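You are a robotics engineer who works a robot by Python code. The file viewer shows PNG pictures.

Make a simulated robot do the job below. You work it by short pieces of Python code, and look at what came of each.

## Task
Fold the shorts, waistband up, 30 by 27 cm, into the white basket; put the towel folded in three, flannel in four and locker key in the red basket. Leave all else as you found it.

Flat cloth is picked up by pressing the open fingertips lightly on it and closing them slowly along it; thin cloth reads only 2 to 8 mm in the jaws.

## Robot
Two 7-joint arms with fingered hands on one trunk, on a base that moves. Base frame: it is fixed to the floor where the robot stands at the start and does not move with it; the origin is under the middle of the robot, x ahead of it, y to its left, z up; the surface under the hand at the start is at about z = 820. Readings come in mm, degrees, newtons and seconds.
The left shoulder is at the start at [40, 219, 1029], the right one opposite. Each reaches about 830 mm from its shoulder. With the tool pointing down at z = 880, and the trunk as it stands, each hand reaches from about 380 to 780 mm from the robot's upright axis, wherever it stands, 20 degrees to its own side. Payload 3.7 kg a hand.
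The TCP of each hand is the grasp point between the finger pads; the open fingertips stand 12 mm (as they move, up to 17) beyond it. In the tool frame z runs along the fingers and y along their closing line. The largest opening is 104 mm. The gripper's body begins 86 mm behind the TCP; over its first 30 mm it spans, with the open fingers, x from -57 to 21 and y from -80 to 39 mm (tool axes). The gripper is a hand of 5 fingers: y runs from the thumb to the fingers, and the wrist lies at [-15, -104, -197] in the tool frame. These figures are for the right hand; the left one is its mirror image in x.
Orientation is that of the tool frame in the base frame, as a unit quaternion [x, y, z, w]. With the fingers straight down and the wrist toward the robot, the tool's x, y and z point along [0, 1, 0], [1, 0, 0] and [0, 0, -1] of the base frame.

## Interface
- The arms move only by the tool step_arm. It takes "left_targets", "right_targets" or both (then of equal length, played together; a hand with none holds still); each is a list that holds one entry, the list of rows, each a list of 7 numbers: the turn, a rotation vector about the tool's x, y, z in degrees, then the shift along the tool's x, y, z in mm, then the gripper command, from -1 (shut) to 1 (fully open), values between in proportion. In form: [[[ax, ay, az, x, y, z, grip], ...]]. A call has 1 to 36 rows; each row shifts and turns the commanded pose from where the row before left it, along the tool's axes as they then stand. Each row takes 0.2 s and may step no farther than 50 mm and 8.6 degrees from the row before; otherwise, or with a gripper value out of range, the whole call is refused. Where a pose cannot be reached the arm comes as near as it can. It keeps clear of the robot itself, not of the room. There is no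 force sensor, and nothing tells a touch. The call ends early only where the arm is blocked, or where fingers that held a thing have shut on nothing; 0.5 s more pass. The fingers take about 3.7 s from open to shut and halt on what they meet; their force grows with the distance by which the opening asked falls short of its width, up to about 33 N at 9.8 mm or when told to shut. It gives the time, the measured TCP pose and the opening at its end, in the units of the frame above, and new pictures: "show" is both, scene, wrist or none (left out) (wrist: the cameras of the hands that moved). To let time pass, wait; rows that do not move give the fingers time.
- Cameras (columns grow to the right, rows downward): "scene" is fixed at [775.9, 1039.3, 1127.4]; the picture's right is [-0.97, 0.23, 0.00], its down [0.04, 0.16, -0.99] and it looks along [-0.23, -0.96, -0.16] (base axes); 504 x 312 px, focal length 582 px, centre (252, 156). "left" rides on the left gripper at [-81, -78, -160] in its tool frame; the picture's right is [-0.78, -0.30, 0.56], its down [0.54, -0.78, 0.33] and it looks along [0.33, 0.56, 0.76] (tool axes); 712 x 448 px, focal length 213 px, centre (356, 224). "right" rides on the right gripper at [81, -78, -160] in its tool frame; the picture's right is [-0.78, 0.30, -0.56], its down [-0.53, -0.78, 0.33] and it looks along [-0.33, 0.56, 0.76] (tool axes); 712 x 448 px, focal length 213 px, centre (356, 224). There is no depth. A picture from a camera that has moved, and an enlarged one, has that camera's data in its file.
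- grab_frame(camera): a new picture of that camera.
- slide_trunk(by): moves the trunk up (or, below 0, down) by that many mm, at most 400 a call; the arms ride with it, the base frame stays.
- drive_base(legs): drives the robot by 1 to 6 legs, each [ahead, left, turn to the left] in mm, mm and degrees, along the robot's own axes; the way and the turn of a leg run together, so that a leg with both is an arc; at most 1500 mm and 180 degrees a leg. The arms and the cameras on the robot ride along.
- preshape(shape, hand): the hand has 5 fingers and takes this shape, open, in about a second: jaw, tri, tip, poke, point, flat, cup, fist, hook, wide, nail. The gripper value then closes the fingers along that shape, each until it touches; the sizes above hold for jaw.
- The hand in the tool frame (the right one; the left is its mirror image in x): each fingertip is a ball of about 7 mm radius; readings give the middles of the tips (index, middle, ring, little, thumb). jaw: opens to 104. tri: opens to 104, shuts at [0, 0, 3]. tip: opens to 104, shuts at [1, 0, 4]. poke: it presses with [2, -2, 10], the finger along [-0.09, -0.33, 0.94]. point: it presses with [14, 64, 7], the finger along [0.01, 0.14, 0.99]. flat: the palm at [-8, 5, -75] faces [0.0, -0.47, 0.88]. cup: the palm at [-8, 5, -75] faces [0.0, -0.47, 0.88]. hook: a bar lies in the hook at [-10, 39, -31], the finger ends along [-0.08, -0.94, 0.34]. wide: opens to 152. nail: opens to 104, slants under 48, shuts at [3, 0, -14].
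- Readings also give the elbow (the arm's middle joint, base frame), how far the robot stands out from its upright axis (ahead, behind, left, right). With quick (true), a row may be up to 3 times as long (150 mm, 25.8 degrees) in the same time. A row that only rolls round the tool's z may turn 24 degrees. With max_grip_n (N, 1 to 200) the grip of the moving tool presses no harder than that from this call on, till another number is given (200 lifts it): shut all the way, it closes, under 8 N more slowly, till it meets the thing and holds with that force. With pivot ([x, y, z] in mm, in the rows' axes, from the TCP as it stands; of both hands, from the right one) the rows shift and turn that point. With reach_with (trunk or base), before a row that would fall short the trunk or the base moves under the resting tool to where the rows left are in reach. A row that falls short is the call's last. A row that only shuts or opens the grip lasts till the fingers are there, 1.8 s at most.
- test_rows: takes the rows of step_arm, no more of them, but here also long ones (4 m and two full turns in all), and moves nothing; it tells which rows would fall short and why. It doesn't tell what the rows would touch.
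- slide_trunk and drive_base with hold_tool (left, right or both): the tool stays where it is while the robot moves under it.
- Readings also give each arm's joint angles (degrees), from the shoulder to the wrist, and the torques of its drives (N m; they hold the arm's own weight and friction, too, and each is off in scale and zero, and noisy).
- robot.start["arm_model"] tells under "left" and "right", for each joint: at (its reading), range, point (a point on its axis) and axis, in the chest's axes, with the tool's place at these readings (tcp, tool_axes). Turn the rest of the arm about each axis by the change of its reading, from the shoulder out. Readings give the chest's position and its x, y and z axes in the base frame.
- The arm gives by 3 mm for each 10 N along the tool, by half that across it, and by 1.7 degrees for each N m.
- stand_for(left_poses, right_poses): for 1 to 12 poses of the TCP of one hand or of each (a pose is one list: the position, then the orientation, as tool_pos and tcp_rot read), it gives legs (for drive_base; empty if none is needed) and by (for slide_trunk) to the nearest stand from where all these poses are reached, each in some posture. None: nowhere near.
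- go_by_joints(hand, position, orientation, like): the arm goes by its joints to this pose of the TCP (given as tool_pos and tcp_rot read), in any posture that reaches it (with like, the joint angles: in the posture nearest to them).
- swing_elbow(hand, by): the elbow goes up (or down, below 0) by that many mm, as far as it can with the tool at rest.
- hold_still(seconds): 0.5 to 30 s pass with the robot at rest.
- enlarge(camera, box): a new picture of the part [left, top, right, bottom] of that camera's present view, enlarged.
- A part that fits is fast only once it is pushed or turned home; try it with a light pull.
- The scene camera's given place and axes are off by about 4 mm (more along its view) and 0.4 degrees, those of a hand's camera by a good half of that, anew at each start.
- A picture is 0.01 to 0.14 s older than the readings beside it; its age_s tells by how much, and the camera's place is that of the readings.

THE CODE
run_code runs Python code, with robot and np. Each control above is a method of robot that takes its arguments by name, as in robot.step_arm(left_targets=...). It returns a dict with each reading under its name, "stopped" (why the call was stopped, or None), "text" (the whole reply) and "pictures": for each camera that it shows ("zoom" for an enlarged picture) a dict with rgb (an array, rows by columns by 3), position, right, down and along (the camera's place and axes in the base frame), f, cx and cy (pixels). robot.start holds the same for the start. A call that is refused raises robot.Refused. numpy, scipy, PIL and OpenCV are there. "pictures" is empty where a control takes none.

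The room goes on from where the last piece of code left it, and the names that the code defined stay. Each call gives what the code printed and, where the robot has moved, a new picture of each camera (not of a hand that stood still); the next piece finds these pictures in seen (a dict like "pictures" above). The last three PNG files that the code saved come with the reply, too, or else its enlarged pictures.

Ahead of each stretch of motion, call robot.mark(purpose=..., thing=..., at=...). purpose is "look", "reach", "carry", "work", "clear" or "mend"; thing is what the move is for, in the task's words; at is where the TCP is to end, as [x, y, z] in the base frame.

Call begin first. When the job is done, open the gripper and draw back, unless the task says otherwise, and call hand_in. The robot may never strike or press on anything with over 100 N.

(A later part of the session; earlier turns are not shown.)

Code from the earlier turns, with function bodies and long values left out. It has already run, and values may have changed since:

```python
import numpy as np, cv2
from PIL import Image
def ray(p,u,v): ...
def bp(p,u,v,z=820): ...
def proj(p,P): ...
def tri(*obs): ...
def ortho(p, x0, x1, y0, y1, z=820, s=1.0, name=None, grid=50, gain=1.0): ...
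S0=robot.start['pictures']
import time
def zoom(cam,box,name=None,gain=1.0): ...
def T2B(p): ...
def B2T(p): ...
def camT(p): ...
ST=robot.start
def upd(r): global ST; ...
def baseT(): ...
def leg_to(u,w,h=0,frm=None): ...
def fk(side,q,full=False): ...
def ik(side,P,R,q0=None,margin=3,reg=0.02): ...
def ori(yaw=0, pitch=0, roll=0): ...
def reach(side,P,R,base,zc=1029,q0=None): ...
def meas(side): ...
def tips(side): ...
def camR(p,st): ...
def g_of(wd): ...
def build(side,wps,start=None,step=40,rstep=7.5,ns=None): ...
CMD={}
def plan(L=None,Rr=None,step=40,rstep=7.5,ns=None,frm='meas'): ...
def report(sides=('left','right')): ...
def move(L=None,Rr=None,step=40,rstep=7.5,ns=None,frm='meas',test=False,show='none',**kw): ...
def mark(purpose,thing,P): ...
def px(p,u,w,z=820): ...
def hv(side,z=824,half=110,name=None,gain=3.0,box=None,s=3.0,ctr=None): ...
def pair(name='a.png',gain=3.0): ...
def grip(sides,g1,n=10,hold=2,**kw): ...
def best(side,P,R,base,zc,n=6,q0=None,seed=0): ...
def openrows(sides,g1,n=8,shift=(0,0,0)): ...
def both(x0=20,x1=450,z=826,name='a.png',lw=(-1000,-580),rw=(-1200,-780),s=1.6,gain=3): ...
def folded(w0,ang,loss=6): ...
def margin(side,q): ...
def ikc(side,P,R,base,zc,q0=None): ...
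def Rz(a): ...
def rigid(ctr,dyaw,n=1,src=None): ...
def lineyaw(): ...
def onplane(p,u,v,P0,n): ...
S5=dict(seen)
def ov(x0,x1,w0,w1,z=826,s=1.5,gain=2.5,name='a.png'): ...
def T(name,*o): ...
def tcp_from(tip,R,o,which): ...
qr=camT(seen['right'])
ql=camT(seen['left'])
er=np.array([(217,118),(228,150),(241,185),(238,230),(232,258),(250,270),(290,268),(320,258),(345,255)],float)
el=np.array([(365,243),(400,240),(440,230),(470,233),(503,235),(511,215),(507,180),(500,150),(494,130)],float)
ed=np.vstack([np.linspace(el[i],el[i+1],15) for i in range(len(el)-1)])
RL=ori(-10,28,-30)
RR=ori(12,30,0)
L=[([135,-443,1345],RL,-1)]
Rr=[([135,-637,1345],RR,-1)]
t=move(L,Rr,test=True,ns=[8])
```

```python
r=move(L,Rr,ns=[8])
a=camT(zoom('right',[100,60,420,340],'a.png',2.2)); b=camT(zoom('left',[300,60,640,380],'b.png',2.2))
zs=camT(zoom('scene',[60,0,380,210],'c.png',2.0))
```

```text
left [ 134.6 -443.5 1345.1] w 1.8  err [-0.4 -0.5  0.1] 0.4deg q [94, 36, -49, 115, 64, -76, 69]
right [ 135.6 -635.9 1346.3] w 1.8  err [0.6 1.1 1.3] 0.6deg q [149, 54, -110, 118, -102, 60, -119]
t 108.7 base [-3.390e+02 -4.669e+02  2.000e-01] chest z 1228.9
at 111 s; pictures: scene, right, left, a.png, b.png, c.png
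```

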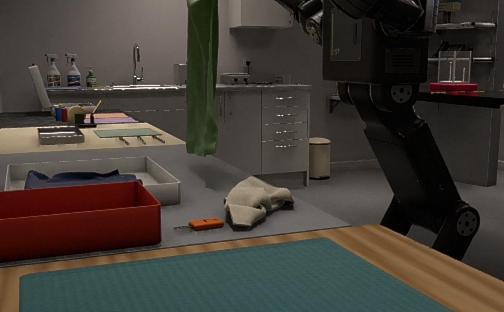

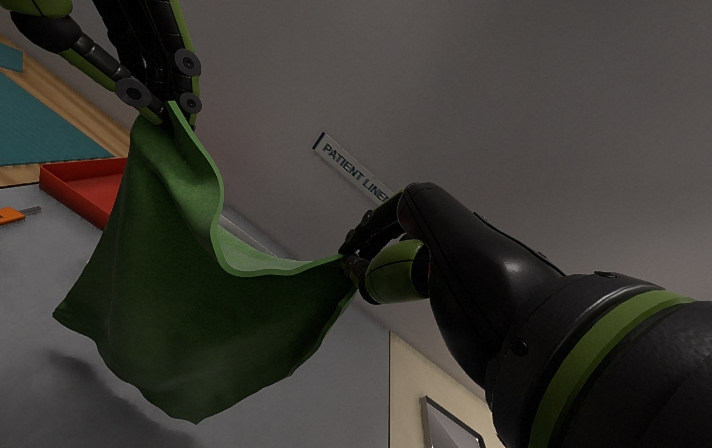

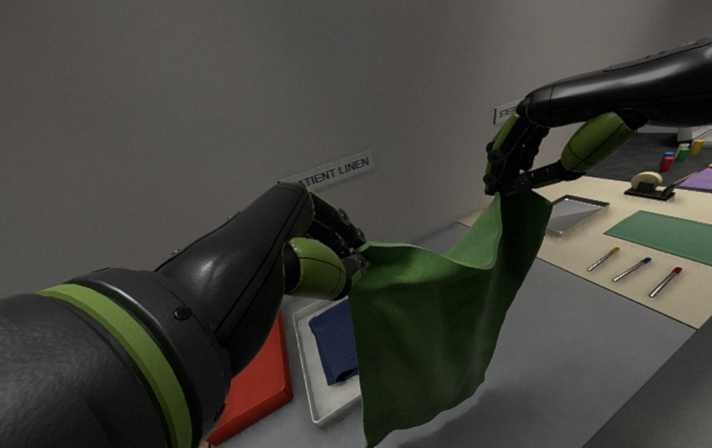

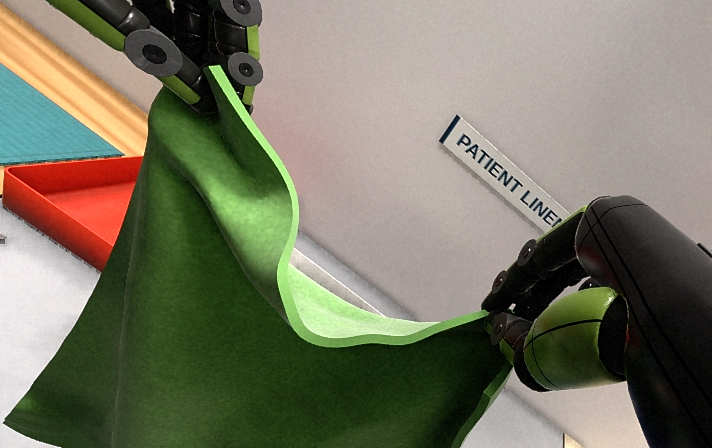

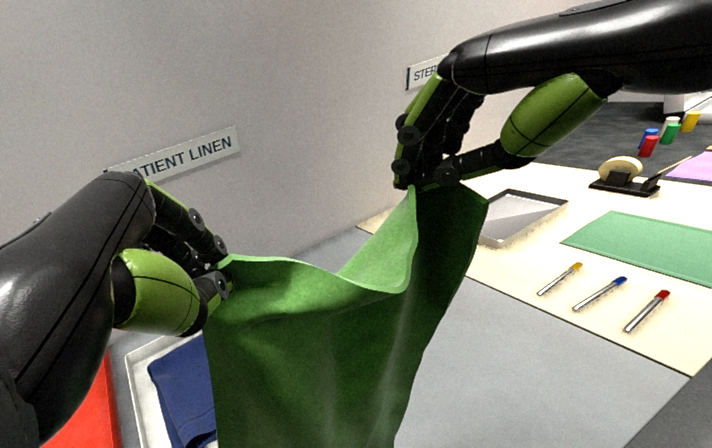

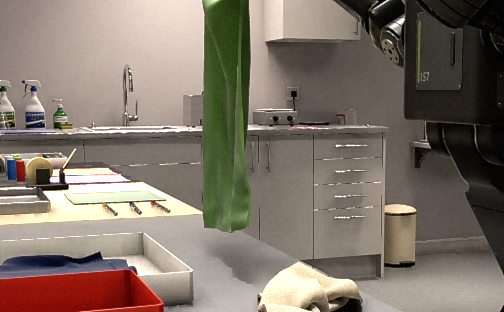

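```python
qr=camT(seen['right']); ql=camT(seen['left']); sT=camT(seen['scene'])
T('bottom left',(qr,52,315),(ql,368,447),(sT,187,153))
T('bottom right',(qr,196,423),(ql,484,381))
print([np.round(onplane(qr,196,423,[u,0,0],[1,0,0])) for u in (100,120,140,160)], [np.round(bp(qr,196,423,z)) for z in (880,900,920)])
print([np.round(onplane(sT,200,156,[0,w,0],[0,1,0])) for w in (-420,-550,-700)])
er=np.array([(212,67),(250,120),(290,185),(297,220),(284,285),(300,335),(330,345),(400,340),(440,325),(486,312)],float)
el=np.array([(222,262),(235,255),(290,260),(340,278),(375,290),(400,293),(412,275),(416,240),(414,190)],float)
ed=np.vstack([np.linspace(el[i],el[i+1],20) for i in range(len(el)-1)])
pts=[]
for i,uv in enumerate(er):
    c=int(i/(len(er)-1)*len(ed)); lo=max(0,c-30);hi=min(len(ed),c+30)
    res=[tri((a,*uv),(b,*p)) for p in ed[lo:hi]]; k=int(np.argmin([r[1][0] for r in res])); print(uv,np.round(res[k][0]),res[k][1]); pts.append(res[k][0])
print('len',np.linalg.norm(np.diff(pts,axis=0),axis=1).sum())
T('C4',(qr,338,300),(ql,552,203))
```

```text
bottom left [ 183.6 -367.5  906.2] [26.5, 16.8, 42.1]
bottom right [ 151.1 -651.7  867.5] [4.3, 4.3]
[array([ 100., -635., 1025.]), array([ 120., -642.,  957.]), array([ 140., -649.,  890.]), array([ 160., -656.,  823.])] [array([ 143., -650.,  880.]), array([ 137., -648.,  900.]), array([ 131., -646.,  920.])]
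[array([ 181., -420.,  899.]), array([ 144., -550.,  876.]), array([ 102., -700.,  851.])]
[212.  67.] [ 120. -462. 1367.] [0.1, 0.1]
[250. 120.] [ 127. -478. 1353.] [0.0, 0.0]
[290. 185.] [ 134. -503. 1333.] [0.0, 0.0]
[297. 220.] [ 130. -516. 1322.] [0.1, 0.1]
[284. 285.] [ 100. -539. 1312.] [0.1, 0.1]
[300. 335.] [  97. -559. 1298.] [2.2, 2.2]
[330. 345.] [ 110. -570. 1285.] [0.0, 0.0]
[400. 340.] [ 118. -597. 1309.] [0.2, 0.2]
[440. 325.] [ 129. -609. 1325.] [0.3, 0.3]
[486. 312.] [ 144. -626. 1341.] [0.3, 0.3]
len 244.94227412027598
C4 [  97.9 -638.2 1339.5] [2.2, 2.2]
at 111 s; pictures: none, as the robot has not moved
```

```python
RL=ori(-4,22,-30); RR=ori(6,22,0)
L=[([78,-432,1296],RL,-1)]
Rr=[([78,-650,1312],RR,-1)]
t=move(L,Rr,test=True,ns=[8],frm='cmd')
if 'fall short' not in t:
    mark('work','towel',[210,-650,850])
    r=move(L,Rr,ns=[8],frm='cmd')
    a=camT(zoom('right',[0,60,420,448],'a.png',2.2)); b=camT(zoom('left',[280,100,640,448],'b.png',2.2))
    zs=camT(zoom('scene',[130,90,330,215],'c.png',2.0))
```

```text
8 rows: every row is in reach
left fingertips at the last pose, as now bent (base frame): [[490.0, -370.0, 1301.0], [488.0, -353.0, 1292.0], [487.0, -338.0, 1285.0], [486.0, -319.0, 1288.0], [481.0, -365.0, 1298.0]]
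right fingertips at the last pose, as now bent (base frame): [[519.0, -569.0, 1313.0], [519.0, -586.0, 1313.0], [519.0, -605.0, 1315.0], [520.0, -620.0, 1327.0], [510.0, -576.0, 1315.0]]
left [  77.1 -432.1 1296.6] w 1.8  err [-0.9 -0.1  0.6] 0.4deg q [93, 39, -49, 130, 64, -87, 85]
right [  78.8 -649.6 1313.8] w 1.8  err [0.8 0.4 1.8] 0.2deg q [152, 56, -106, 126, -96, 73, -113]
t 114.0 base [-3.390e+02 -4.669e+02  2.000e-01] chest z 1229.3
at 116 s; pictures: scene, right, left, a.png, b.png, c.png
```

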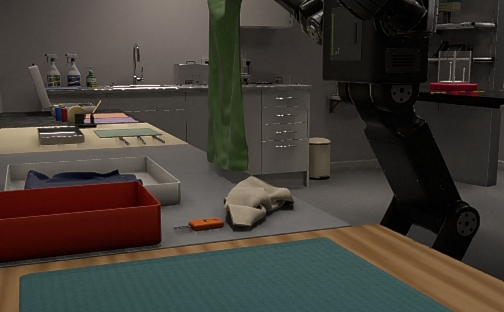

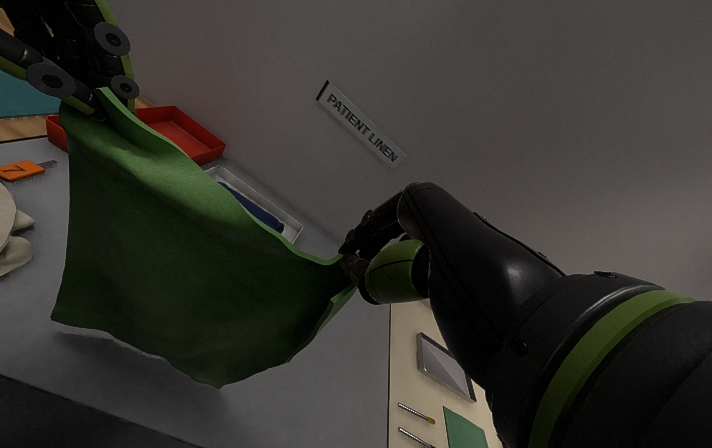

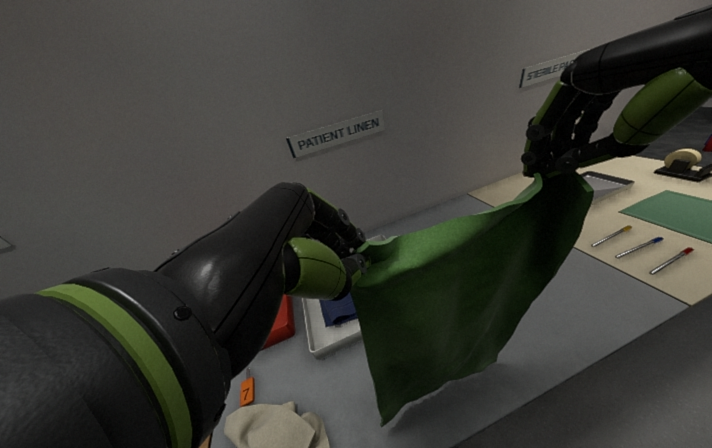

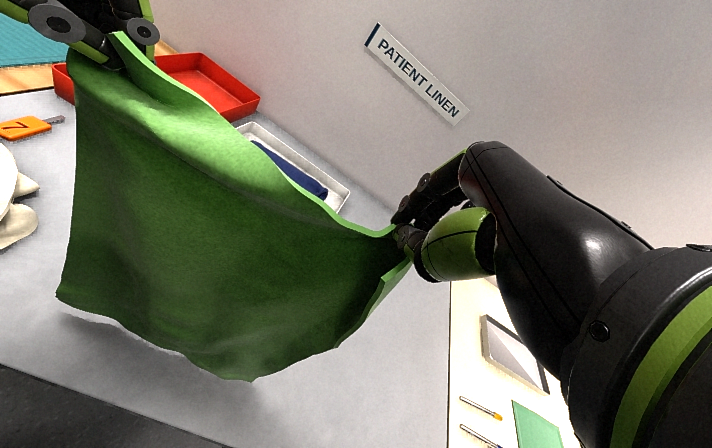

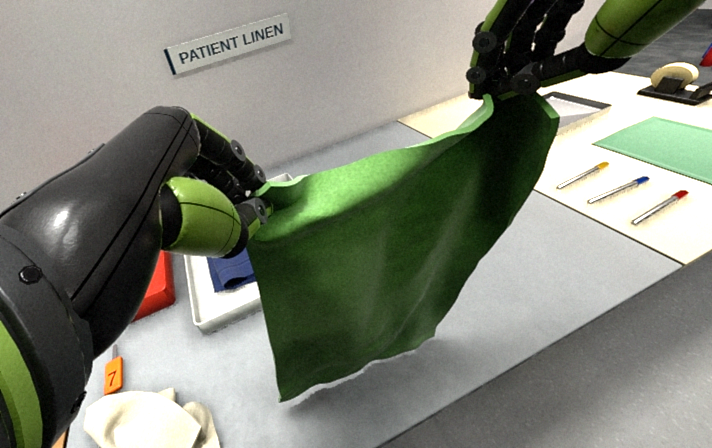

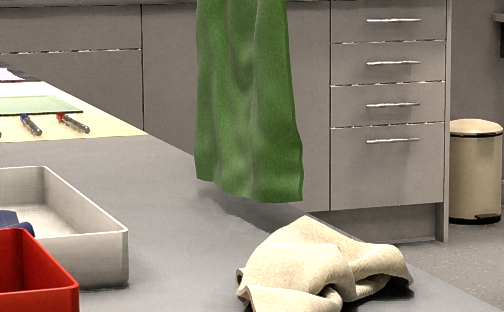

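```python
print([np.round(onplane(zs,303,202,[0,w,0],[0,1,0])) for w in (-390,-415,-440)],[np.round(onplane(zs,196,178,[0,w,0],[0,1,0])) for w in (-660,-690,-720)])
T('BL',(a,56,293),(b,280,401),(zs,303,202)); T('BR',(a,252,381),(b,434,337),(zs,196,178))
fr=[]
for i in range(3):
    r=robot.enlarge(camera='scene',box=[190,120,280,176]); fr.append(r['pictures']['zoom']['rgb']); print(r['text'][:60])
Image.fromarray(np.clip(np.hstack(fr)*2.0,0,255).astype(np.uint8)).save('a.png')
```

```text
[array([  62., -390.,  859.]), array([  53., -415.,  854.]), array([  43., -440.,  849.])] [array([  91., -660.,  841.]), array([  82., -690.,  835.]), array([  73., -720.,  830.])]
BL [  78.  -379.7  865.5] [7.0, 18.6, 11.7]
BR [  82.4 -679.4  835.9] [7.0, 4.4, 3.1]
5.57 times; it has an f, cx and cy of its own
5.57 times; it has an f, cx and cy of its own
5.57 times; it has an f, cx and cy of its own
at 117 s; pictures: a.png
```

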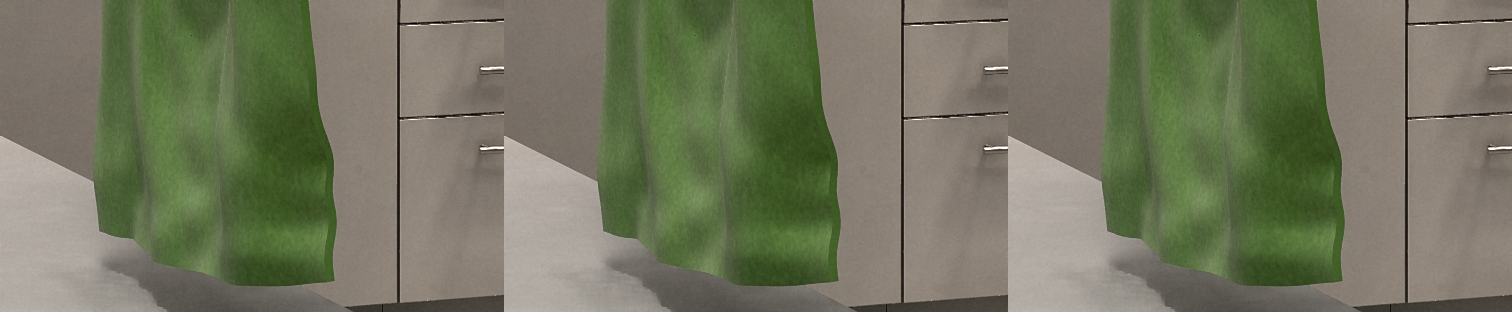

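```python
def simstrip(path,Ls=477,ell=17,mu=0.7,t=4.5,ds=9.0,speed=120.):
    N=int(round(Ls/ds))+1; ds=Ls/(N-1); G=9810.; B=G*ell**3
    path=np.array(path,float); x=np.stack([np.full(N,path[0,0]),path[0,1]-ds*np.arange(N)],1); v=np.zeros_like(x)
    dt=2.5e-4; k=3e6; kc=1e6; snaps=[]; idx=np.arange(N); far=np.abs(idx[:,None]-idx[None,:])>3; pairs=None; step=0
    for a,b in zip(path[:-1],path[1:]):
        n=int(max(np.linalg.norm(b-a)/speed,0.1)/dt)
        for i in range(n+600):
            h=a+(b-a)*min(1,(i+1)/n)
            d=x[1:]-x[:-1]; l=np.linalg.norm(d,axis=1); e=d/l[:,None]; f=np.zeros_like(x); f[:,1]-=G
            fs=(k*(l-ds)+300*((v[1:]-v[:-1])*e).sum(1))[:,None]*e; f[:-1]+=fs; f[1:]-=fs
            th=np.arctan2(e[:-1,0]*e[1:,1]-e[:-1,1]*e[1:,0],(e[:-1]*e[1:]).sum(1)); M=B*th/ds**2; nr=np.stack([-e[:,1],e[:,0]],1)/l[:,None]
            f[2:]-=M[:,None]*nr[1:]; f[1:-1]+=M[:,None]*(nr[1:]+nr[:-1]); f[:-2]-=M[:,None]*nr[:-1]
            fn=kc*np.maximum(0,t/2-x[:,1]); f[:,1]+=fn-(fn>0)*300*v[:,1]; f[:,0]-=np.clip(v[:,0]*2000,-mu*fn,mu*fn)
            if step%40==0:
                Dm=np.linalg.norm(x[:,None]-x[None],axis=2); Dm[~far]=1e9; Dm[np.triu_indices(N)]=1e9; Dm=Dm.T
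                j=Dm.argmin(1); ok=Dm[idx,j]<12; I=idx[ok]; J=np.clip(j[ok],1,N-2)
            if len(I):
                tt=x[J+1]-x[J-1]; tt/=np.linalg.norm(tt,axis=1)[:,None]; nn=np.stack([-tt[:,1],tt[:,0]],1); nn*=np.sign(nn[:,1:2]+1e-9)
                gap=((x[I]-x[J])*nn).sum(1); fn=kc*np.maximum(0,t-gap)*(gap>-2); vr=v[I]-v[J]
                F=(fn-(fn>0)*200*(vr*nn).sum(1))[:,None]*nn-np.clip((vr*tt).sum(1)*800,-mu*fn,mu*fn)[:,None]*tt
                np.add.at(f,I,F); np.add.at(f,J,-F)
            v=(v+f*dt)*(1-4*dt); x=x+v*dt; x[0]=h; v[0]=0; step+=1
        snaps.append(x.copy())
    return snaps
def draw(snaps,H=420,W=420):
    im=np.full((H,W,3),255,np.uint8)
    for u in range(0,300,50): cv2.line(im,(int(20+u*1.4),0),(int(20+u*1.4),H),(220,220,220),1)
    for k,s in enumerate(snaps): cv2.polylines(im,[np.stack([20+s[:,0]*1.4,H-10-s[:,1]*1.4],1).astype(np.int32)],False,(0,0,0) if k==len(snaps)-1 else (255,160,160),1,cv2.LINE_AA)
    return im
path=[(72,485),(82,474),(125,456),(220,336),(170,292),(78,190),(125,150),(222,35)]
t0=time.time(); ims=[]
for ell in (12,17,22):
    sn=simstrip(path,ell=ell); s=sn[-1]; ims.append(draw(sn))
    print(ell,'end',s[-1].round(),'far fold',s[25:45,0].max().round(),'near fold',s[8:28,0].min().round(),'loop h',s[8:,1].max().round(),time.time()-t0)
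Image.fromarray(np.hstack(ims)).save('a.png')
```

```text
12 end [61.  2.] far fold 222.0 near fold 82.0 loop h 18.0 3.472929000854492
17 end [77.  2.] far fold 236.0 near fold 85.0 loop h 21.0 6.891309022903442
22 end [37.  2.] far fold 216.0 near fold 86.0 loop h 26.0 10.248917579650879
at 117 s; pictures: a.png
```

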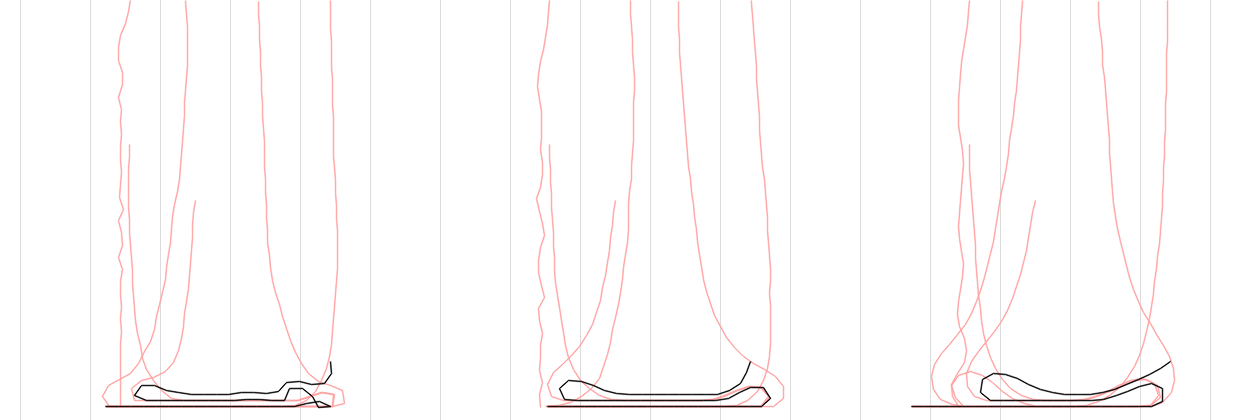

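```python
def stroke(pts,ns,dz=-33,du=0,wl=-432,wr=-650,test=False,rl=-30,yl=-4,yr=6):
    L=[([u+du,wl,z+dz],ori(yl,p,rl),-1) for u,z,p in pts]; Rr=[([u,wr,z],ori(yr,p,0),-1) for u,z,p in pts]
    t=move(L,Rr,test=True,ns=ns,frm='cmd')
    if 'fall short' not in t and not test: return move(L,Rr,ns=ns,frm='cmd')
r=stroke([(86,1298,22),(128,1278,22),(220,1160,18)],[3,4,9])
zs=camT(zoom('scene',[130,110,290,210],'c.png',2.0))
ov(0,300,-760,-340,z=825,s=1.55,gain=2.3)
```

```text
16 rows: every row is in reach
left fingertips at the last pose, as now bent (base frame): [[631.0, -351.0, 1131.0], [628.0, -334.0, 1122.0], [626.0, -319.0, 1116.0], [626.0, -300.0, 1119.0], [622.0, -345.0, 1129.0]]
right fingertips at the last pose, as now bent (base frame): [[659.0, -550.0, 1160.0], [659.0, -568.0, 1160.0], [660.0, -586.0, 1162.0], [662.0, -601.0, 1174.0], [650.0, -558.0, 1162.0]]
left [ 218.8 -432.1 1128.3] w 1.8  err [-1.2 -0.1  1.3] 0.2deg q [70, 39, -61, 111, 45, -59, 71]
right [ 218.8 -649.4 1161.4] w 1.8  err [-1.2  0.6  1.4] 0.3deg q [126, 48, -118, 113, -121, 54, -107]
t 120.9 base [-3.390e+02 -4.669e+02  2.000e-01] chest z 1228.2
at 122 s; pictures: scene, right, left, c.png, a.png
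```

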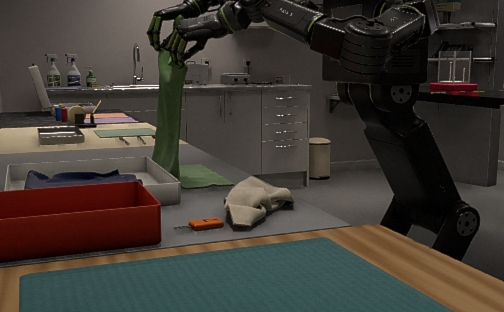

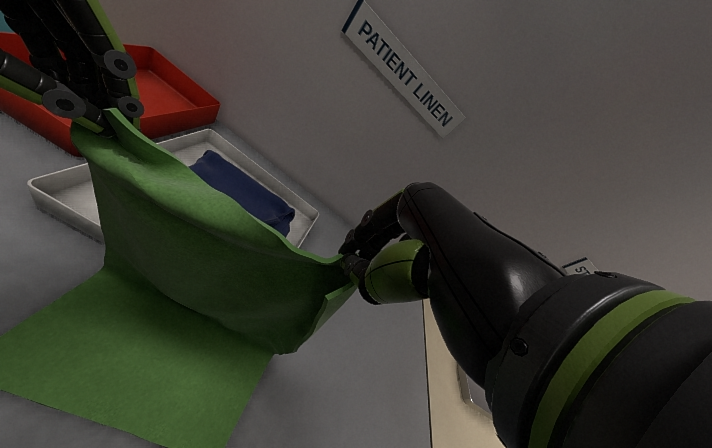

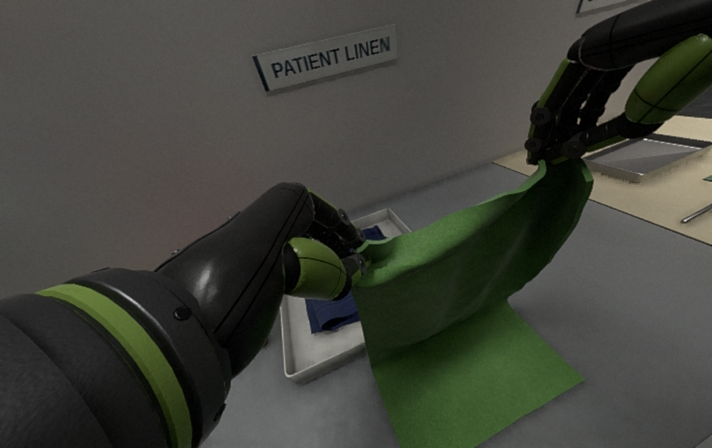

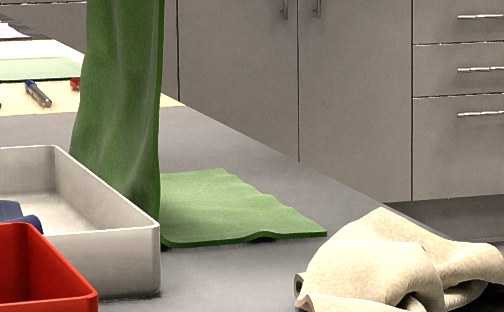

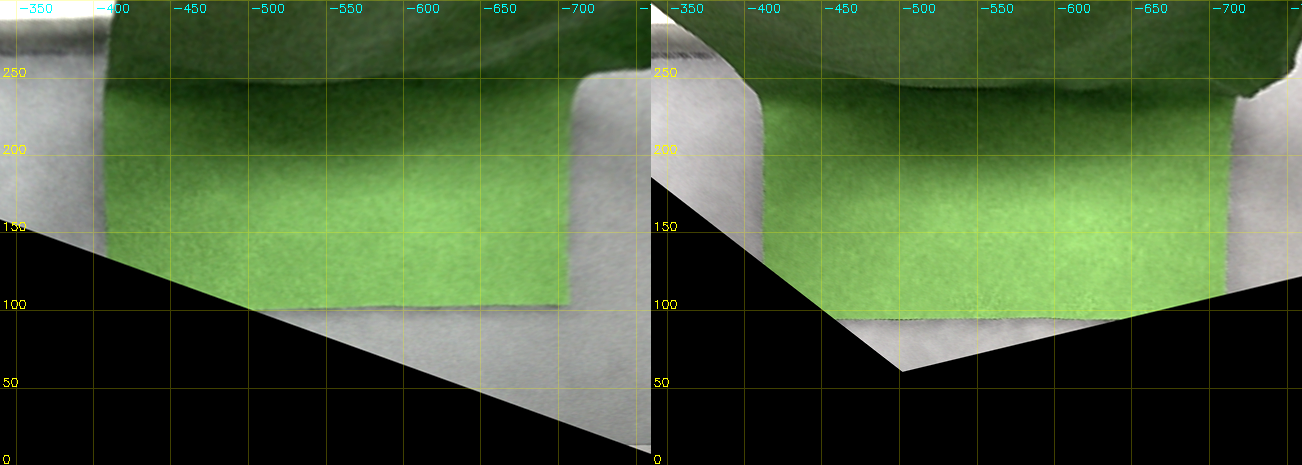

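```python
r=stroke([(195,1120,16),(150,1065,12),(100,1008,8)],[3,5,5])
zs=camT(zoom('scene',[150,130,270,205],'c.png',2.0))
ov(0,300,-760,-340,z=828,s=1.55,gain=2.3)
def prof(p,uvs,w): 
    for uv in uvs: print(uv,np.round(onplane(p,*uv,[0,w,0],[0,1,0])))
```

```text
13 rows: every row is in reach
left fingertips at the last pose, as now bent (base frame): [[513.0, -367.0, 977.0], [509.0, -350.0, 969.0], [506.0, -335.0, 962.0], [506.0, -316.0, 966.0], [503.0, -361.0, 977.0]]
right fingertips at the last pose, as now bent (base frame): [[540.0, -567.0, 1007.0], [540.0, -585.0, 1007.0], [541.0, -603.0, 1010.0], [545.0, -618.0, 1022.0], [532.0, -575.0, 1011.0]]
left [  99.  -431.3  975.4] w 1.8  err [-1.   0.7  0.4] 0.2deg q [50, 46, -68, 128, 27, -60, 86]
right [  99.7 -650.8 1009.3] w 1.8  err [-0.3 -0.8  1.3] 0.1deg q [112, 55, -125, 135, -141, 62, -89]
t 126.1 base [-3.390e+02 -4.669e+02  2.000e-01] chest z 1228.6
at 127 s; pictures: scene, right, left, c.png, a.png
```

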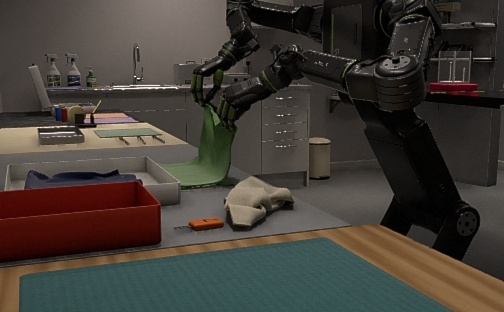

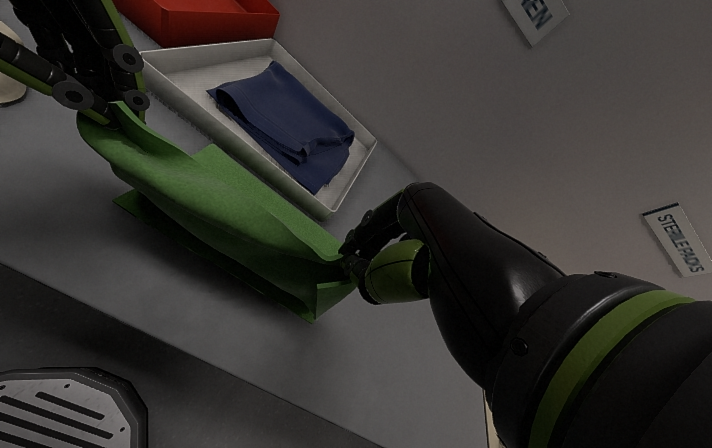

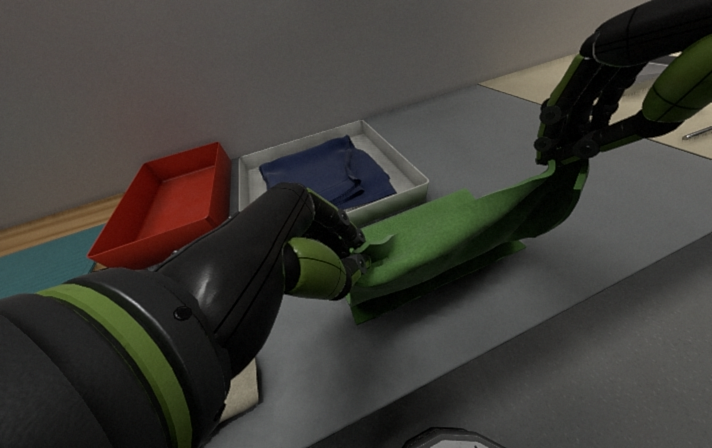

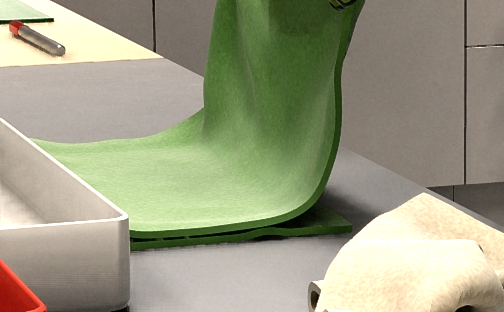

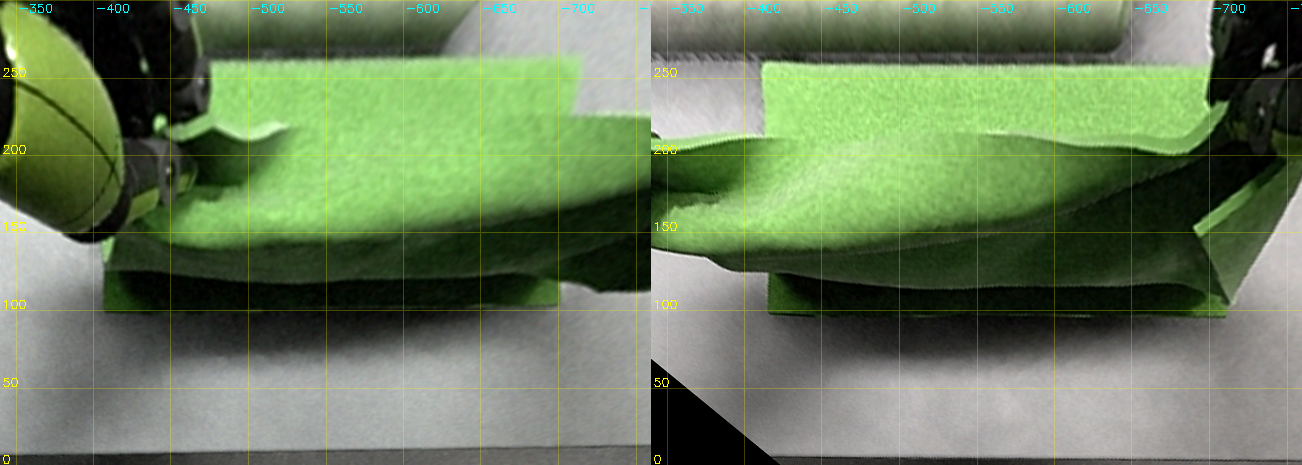

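```python
wl,wr=-432,-650
Rr=[([100,wr,998],ori(6,8),-1),([122,wr,962],ori(6,8),-1),([170,wr,912],ori(6,8),-1),([214,wr,877],ori(4,8),-1)]
L=[([100,wl,965],ori(-4,8,-30),-1),([120,wl,931],ori(0,8,-30),-1),([158,wl,892],ori(4,8,-28),-1),([192,wl,869],ori(10,8,-26),-1)]
t=move(L,Rr,test=True,ns=[1,3,5,5],frm='cmd')
if 'fall short' not in t:
    r=move(L,Rr,ns=[1,3,5,5],frm='cmd')
    zs=camT(zoom('scene',[150,130,270,205],'c.png',2.0))
    ov(0,300,-760,-340,z=836,s=1.55,gain=2.3)
```

```text
14 rows: every row is in reach
left fingertips at the last pose, as now bent (base frame): [[605.0, -351.0, 871.0], [597.0, -335.0, 864.0], [590.0, -321.0, 858.0], [586.0, -303.0, 863.0], [595.0, -348.0, 871.0]]
right fingertips at the last pose, as now bent (base frame): [[653.0, -553.0, 876.0], [652.0, -570.0, 877.0], [653.0, -588.0, 879.0], [656.0, -603.0, 891.0], [645.0, -560.0, 879.0]]
left [ 190.9 -430.7  869.6] w 1.8  err [-1.1  1.3  0.6] 0.2deg q [44, 32, -69, 102, 10, -58, 92]
right [ 213.8 -650.4  877.2] w 1.8  err [-0.2 -0.4  0.2] 0.3deg q [88, 42, -120, 101, -154, 47, -87]
t 130.1 base [-3.390e+02 -4.669e+02  2.000e-01] chest z 1229.1
at 130 s; pictures: scene, right, left, c.png, a.png
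```

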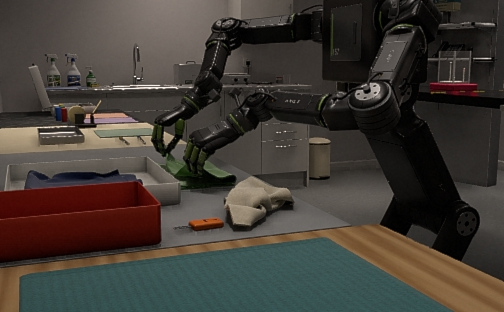

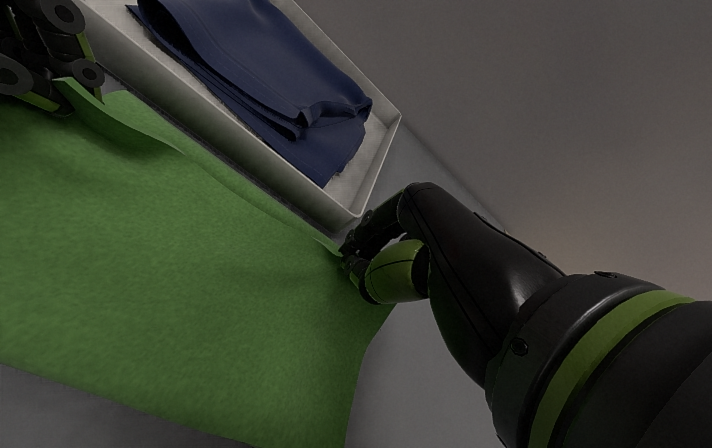

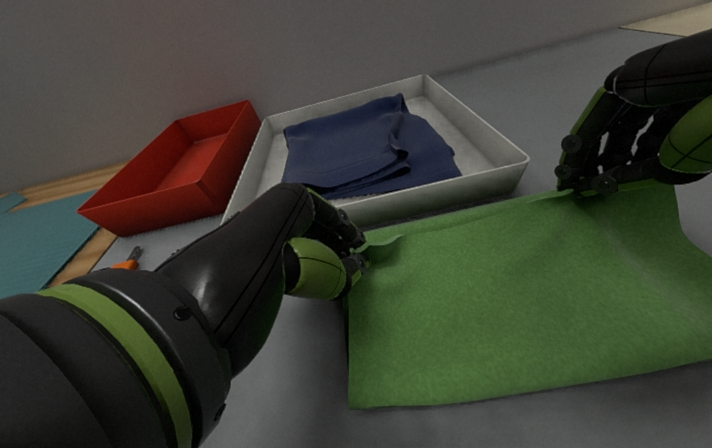

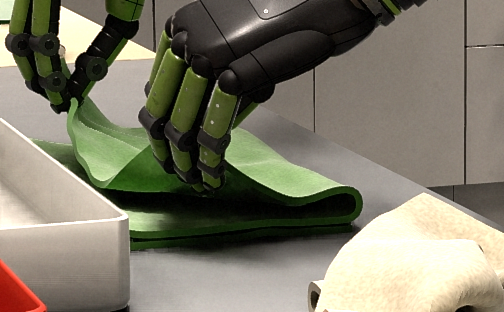

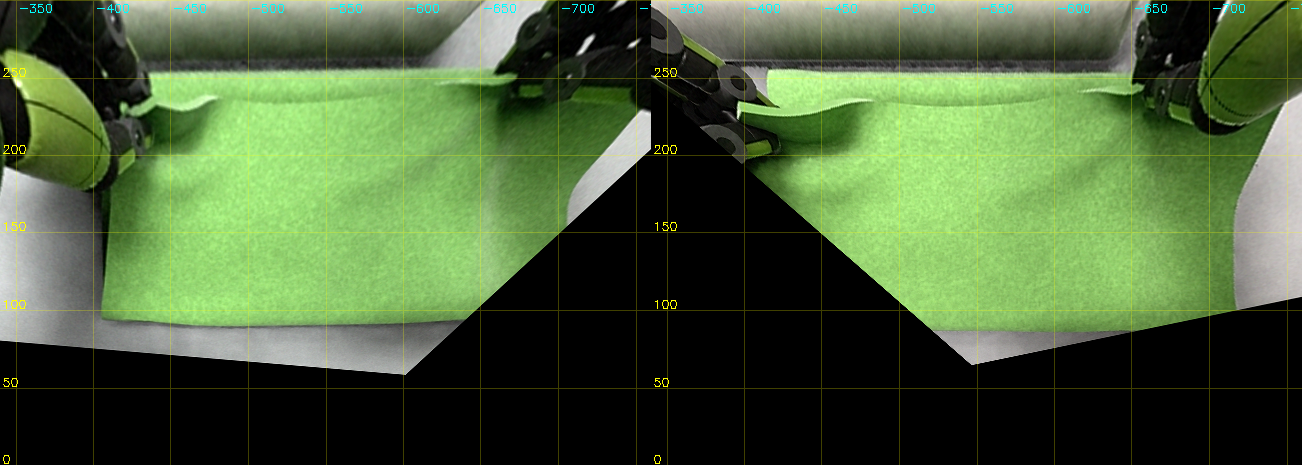

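```python
RL=ori(12,10,-22); RR=ori(4,10); g=g_of(34)
Rr=[([234,wr,858],RR,-1),([227,wr,859],RR,g),([225,wr,862],RR,g),([215,wr,900],RR,g)]
L=[([207,wl,861],RL,-1),([203,wl,862],RL,g),([201,wl+3,865],RL,g),([190,wl+25,905],RL,g)]
t=move(L,Rr,test=True,ns=[4,4,2,3],frm='cmd')
if 'fall short' not in t:
    r=move(L[:1],Rr[:1],ns=[4],frm='cmd')
    mark('clear','towel',Rr[-1][0])
    r=move(L[1:],Rr[1:],ns=[5,2,3],frm='cmd')
    zs=camT(zoom('scene',[150,130,270,205],'c.png',2.0))
    ov(0,300,-760,-340,z=836,s=1.55,gain=2.3)
```

```text
13 rows: every row is in reach
left fingertips at the last pose, as now bent (base frame): [[600.0, -327.0, 907.0], [591.0, -310.0, 901.0], [584.0, -296.0, 896.0], [579.0, -279.0, 902.0], [589.0, -324.0, 907.0]]
right fingertips at the last pose, as now bent (base frame): [[654.0, -552.0, 899.0], [653.0, -570.0, 900.0], [654.0, -588.0, 902.0], [657.0, -603.0, 914.0], [646.0, -559.0, 902.0]]
left [ 206.2 -431.4  861.7] w 1.8  err [-0.8  0.6  0.7] 0.4deg q [45, 28, -70, 98, 6, -62, 91]
right [ 233.9 -650.4  859. ] w 1.8  err [-0.1 -0.4  1. ] 0.6deg q [84, 39, -119, 95, -158, 45, -86]
t 131.3 base [-3.390e+02 -4.669e+02  2.000e-01] chest z 1229.1
left [ 189.4 -405.8  905.9] w 32.5  err [-0.6  1.2  0.9] 0.4deg q [47, 34, -69, 108, 12, -67, 90]
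right [ 214.6 -650.5  900.9] w 32.5  err [-0.4 -0.5  0.9] 0.5deg q [91, 43, -120, 104, -154, 49, -87]
t 134.1 base [-3.390e+02 -4.669e+02  2.000e-01] chest z 1228.9
at 134 s; pictures: scene, right, left, c.png, a.png
```

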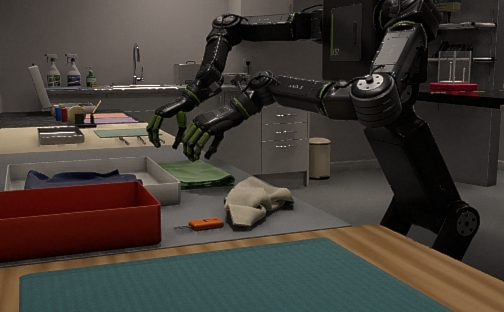

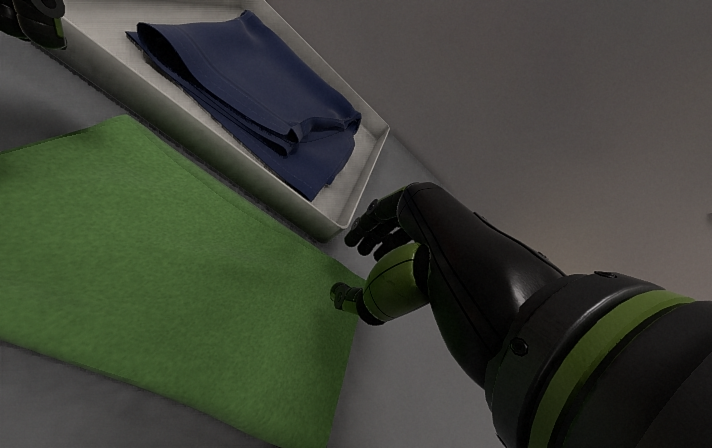

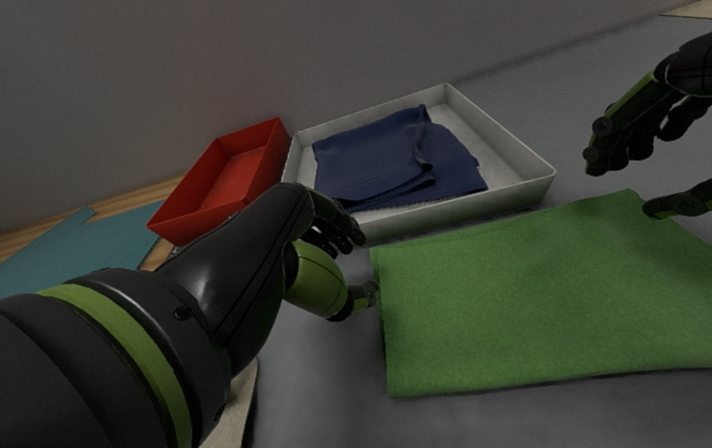

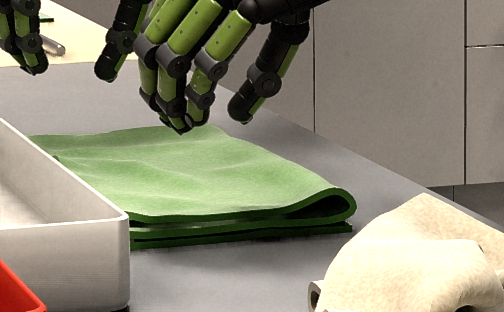

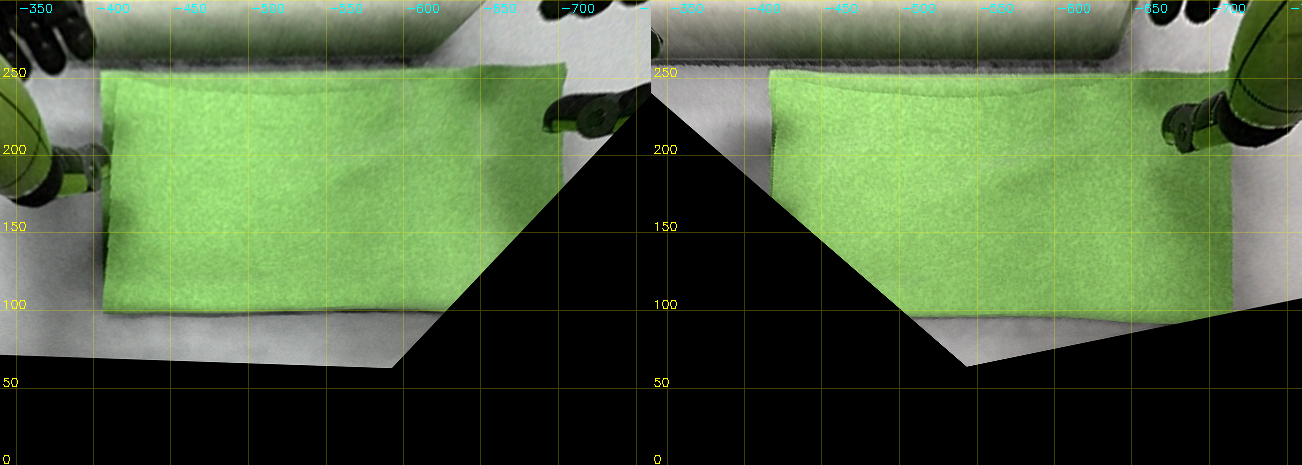

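```python
S7=dict(seen)
zb7=camT(zoom('left',[135,105,305,255],'a.png',2.5))
Image.fromarray(np.hstack([np.clip(cv2.resize(S0['right']['rgb'][0:150,205:385],None,fx=3,fy=3,interpolation=cv2.INTER_CUBIC)*2.0,0,255),np.clip(cv2.resize(S0['left']['rgb'][0:150,340:580],None,fx=3,fy=3,interpolation=cv2.INTER_CUBIC)*2.0,0,255)]).astype(np.uint8)).save('b.png')
a=ortho(zb7,330,760,-280,20,z=910,s=1.5,gain=2.5); b=ortho(camT(S0['right']),330,760,-280,20,z=910,s=1.5,gain=2.0); c=ortho(camT(S5['right']),330,760,-280,20,z=910,s=1.5,gain=2.0)
Image.fromarray(np.hstack([a,b,c])).save('c.png')
sT=camT(seen['scene']); print(tri((sT,160,205),(camT(S0['right']),223,38)),tri((sT,138,181),(camT(S0['right']),338,124)))
```

```text
(array([364.77068046, -19.87417669, 889.46792184]), [1.7, 1.7]) (array([ 364.24604757, -225.07122798,  888.96490713]), [0.1, 0.1])
at 134 s; pictures: a.png, b.png, c.png
```

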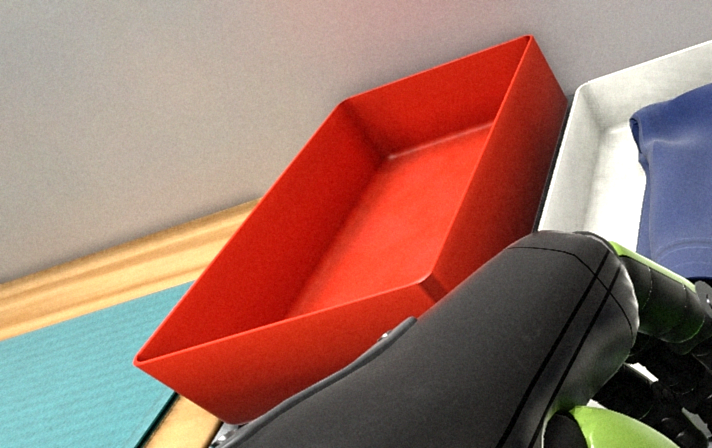

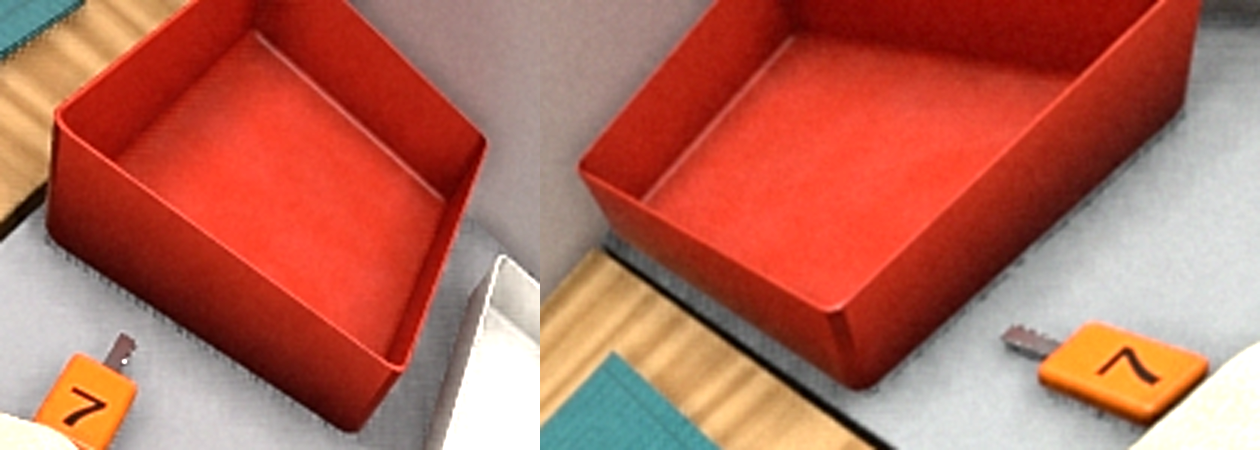

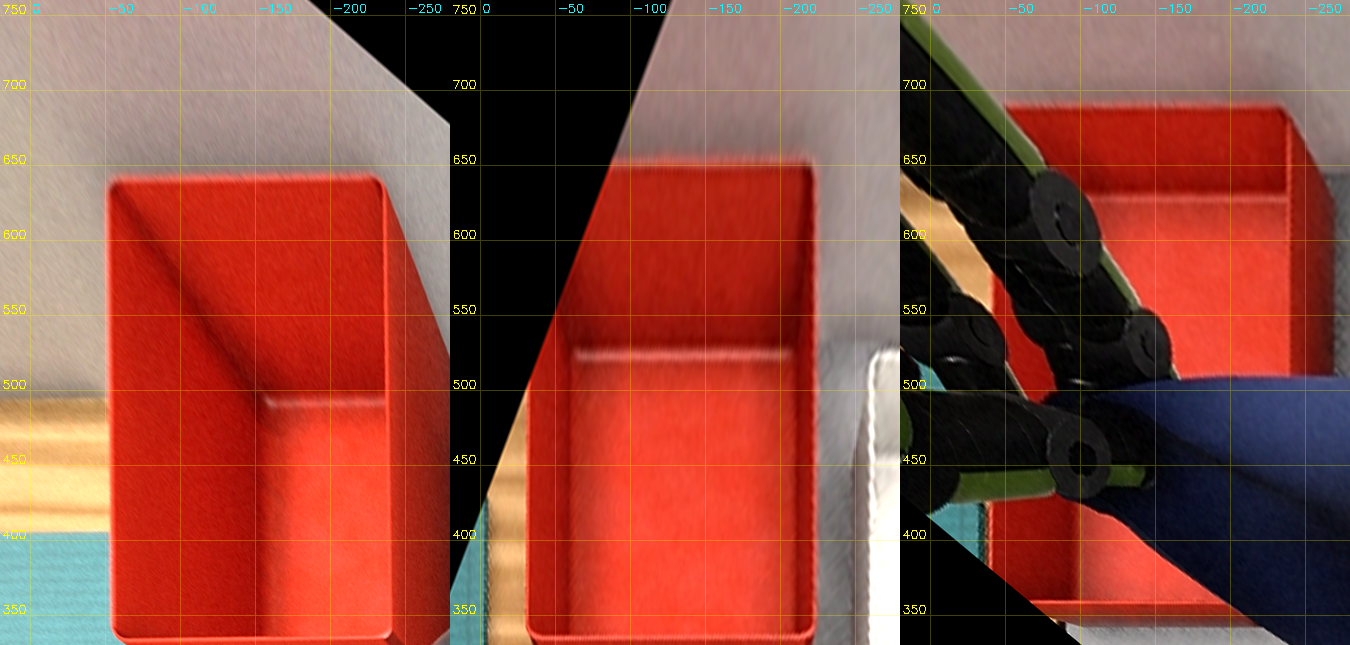

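```python
for base in ([-270,-640,-15],[-250,-600,-25],[-300,-680,-15]):
    for zc in (1229,1130):
        print(base,zc,ikc('left',[173,-665,845],ori(-90),base,zc,q0=ST['left_joint angles']),'|',ikc('left',[173,-640,1160],ori(-90,15),base,zc,q0=ST['left_joint angles']))
for base in ([-140,-325,-15],[-160,-325,-15],[-150,-340,-8]):
    for zc in (1229,1130):
        print(base,zc,ikc('left',[646,-122,856],ori(0,15),base,zc),'|',ikc('left',[345,-122,1150],ori(0,10),base,zc))
```

```text
[-270, -640, -15] 1229 err 0 mg 45 q [45, 41, -64, 99, 74, -56, -29] elbow z 1057 | err 0 mg 31 q [60, 42, -29, 111, 97, -84, -16] elbow z 1124
[-270, -640, -15] 1130 err 0 mg 36 q [51, 42, -56, 108, 78, -69, -22] elbow z 984 | err 0 mg 22 q [76, 37, -28, 102, 101, -93, -9] elbow z 1086
[-250, -600, -25] 1229 err 0 mg 35 q [49, 51, -75, 109, 68, -45, -12] elbow z 1093 | err 0 mg 22 q [54, 49, -22, 122, 94, -83, -5] elbow z 1119
[-250, -600, -25] 1130 err 0 mg 27 q [52, 52, -61, 117, 74, -61, -8] elbow z 1010 | err 0 mg 22 q [73, 43, -23, 113, 100, -93, 2] elbow z 1081
[-300, -680, -15] 1229 err 0 mg 49 q [40, 42, -54, 95, 78, -61, -40] elbow z 1051 | err 0 mg 30 q [60, 47, -29, 105, 103, -85, -25] elbow z 1135
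[-300, -680, -15] 1130 err 0 mg 41 q [48, 45, -50, 103, 82, -71, -31] elbow z 985 | err 0 mg 21 q [77, 42, -29, 96, 106, -94, -18] elbow z 1094
[-140, -325, -15] 1229 err 0 mg 43 q [59, 36, -66, 45, 34, -31, 45] elbow z 1099 | err 0 mg 9 q [81, 78, -56, 135, 62, -91, 66] elbow z 1228
[-140, -325, -15] 1130 err 0 mg 57 q [66, 43, -66, 59, 39, -44, 43] elbow z 1039 | err 0 mg 19 q [122, 73, -82, 125, 77, -96, 61] elbow z 1193
[-160, -325, -15] 1229 err 0 mg 30 q [63, 30, -68, 32, 43, -26, 36] elbow z 1106 | err 0 mg 13 q [80, 77, -56, 131, 61, -90, 63] elbow z 1225
[-160, -325, -15] 1130 err 0 mg 48 q [68, 39, -66, 50, 43, -41, 37] elbow z 1044 | err 0 mg 19 q [117, 72, -78, 121, 74, -96, 59] elbow z 1188
[-150, -340, -8] 1229 err 1 mg 9 q [67, 14, -66, 11, 59, -20, 10] elbow z 1117 | err 0 mg 16 q [79, 68, -56, 128, 59, -90, 60] elbow z 1216
[-150, -340, -8] 1130 err 0 mg 39 q [71, 28, -68, 41, 46, -38, 31] elbow z 1047 | err 0 mg 21 q [108, 65, -71, 118, 73, -94, 57] elbow z 1186
at 134 s; pictures: none, as the robot has not moved
```

```python
base=[-300,-565,-15]
print(ikc('left',[173,-665,845],ori(-90),base,1229,q0=ST['left_joint angles']))
mark('reach','towel',[173,-655,845])
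r=upd(robot.drive_base(legs=[leg_to(*base)])); CMD.clear(); report()
g=g_of(76); RL=ori(-90)
L=[([185,-645,900],ori(-70,3,-5),g),([175,-652,875],RL,g)]
Rr=[([130,-885,980],ori(-10,4),g_of(48)),([110,-885,1000],ori(-15,0),g_of(48))]
t=move(L,Rr,test=True,ns=[10,4])
if 'fall short' not in t:
    r=move(L,Rr,ns=[10,4])
    hv('left',z=836,name='a.png',gain=2.2,half=120)
```

```text
err 0 mg 49 q [49, 26, -63, 85, 71, -59, -30] elbow z 1044
left [ 225.4 -648.2  906.1] w 32.5  q [47, 34, -69, 109, 12, -67, 90]
right [ 185.3 -889.9  900.6] w 32.5  q [91, 43, -120, 104, -154, 49, -87]
t 136.0 base [-301.9 -570.8  -15.2] chest z 1228.9
14 rows: every row is in reach
left fingertips at the last pose, as now bent (base frame): [[604.0, -592.0, 871.0], [621.0, -590.0, 871.0], [638.0, -588.0, 875.0], [653.0, -587.0, 887.0], [604.0, -543.0, 872.0]]
right fingertips at the last pose, as now bent (base frame): [[597.0, -804.0, 996.0], [595.0, -821.0, 996.0], [594.0, -838.0, 1000.0], [593.0, -853.0, 1012.0], [548.0, -804.0, 997.0]]
left [ 175.6 -652.1  875.3] w 76.2  err [ 0.6 -0.1  0.3] 0.2deg q [71, 34, -91, 90, 89, -44, -25]
right [ 110.3 -884.5 1000.1] w 47.2  err [0.3 0.5 0.1] 0.2deg q [110, 51, -121, 121, -126, 60, -97]
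t 139.3 base [-301.9 -570.6  -15.2] chest z 1229.3
at 139 s; pictures: scene, right, left, a.png
```

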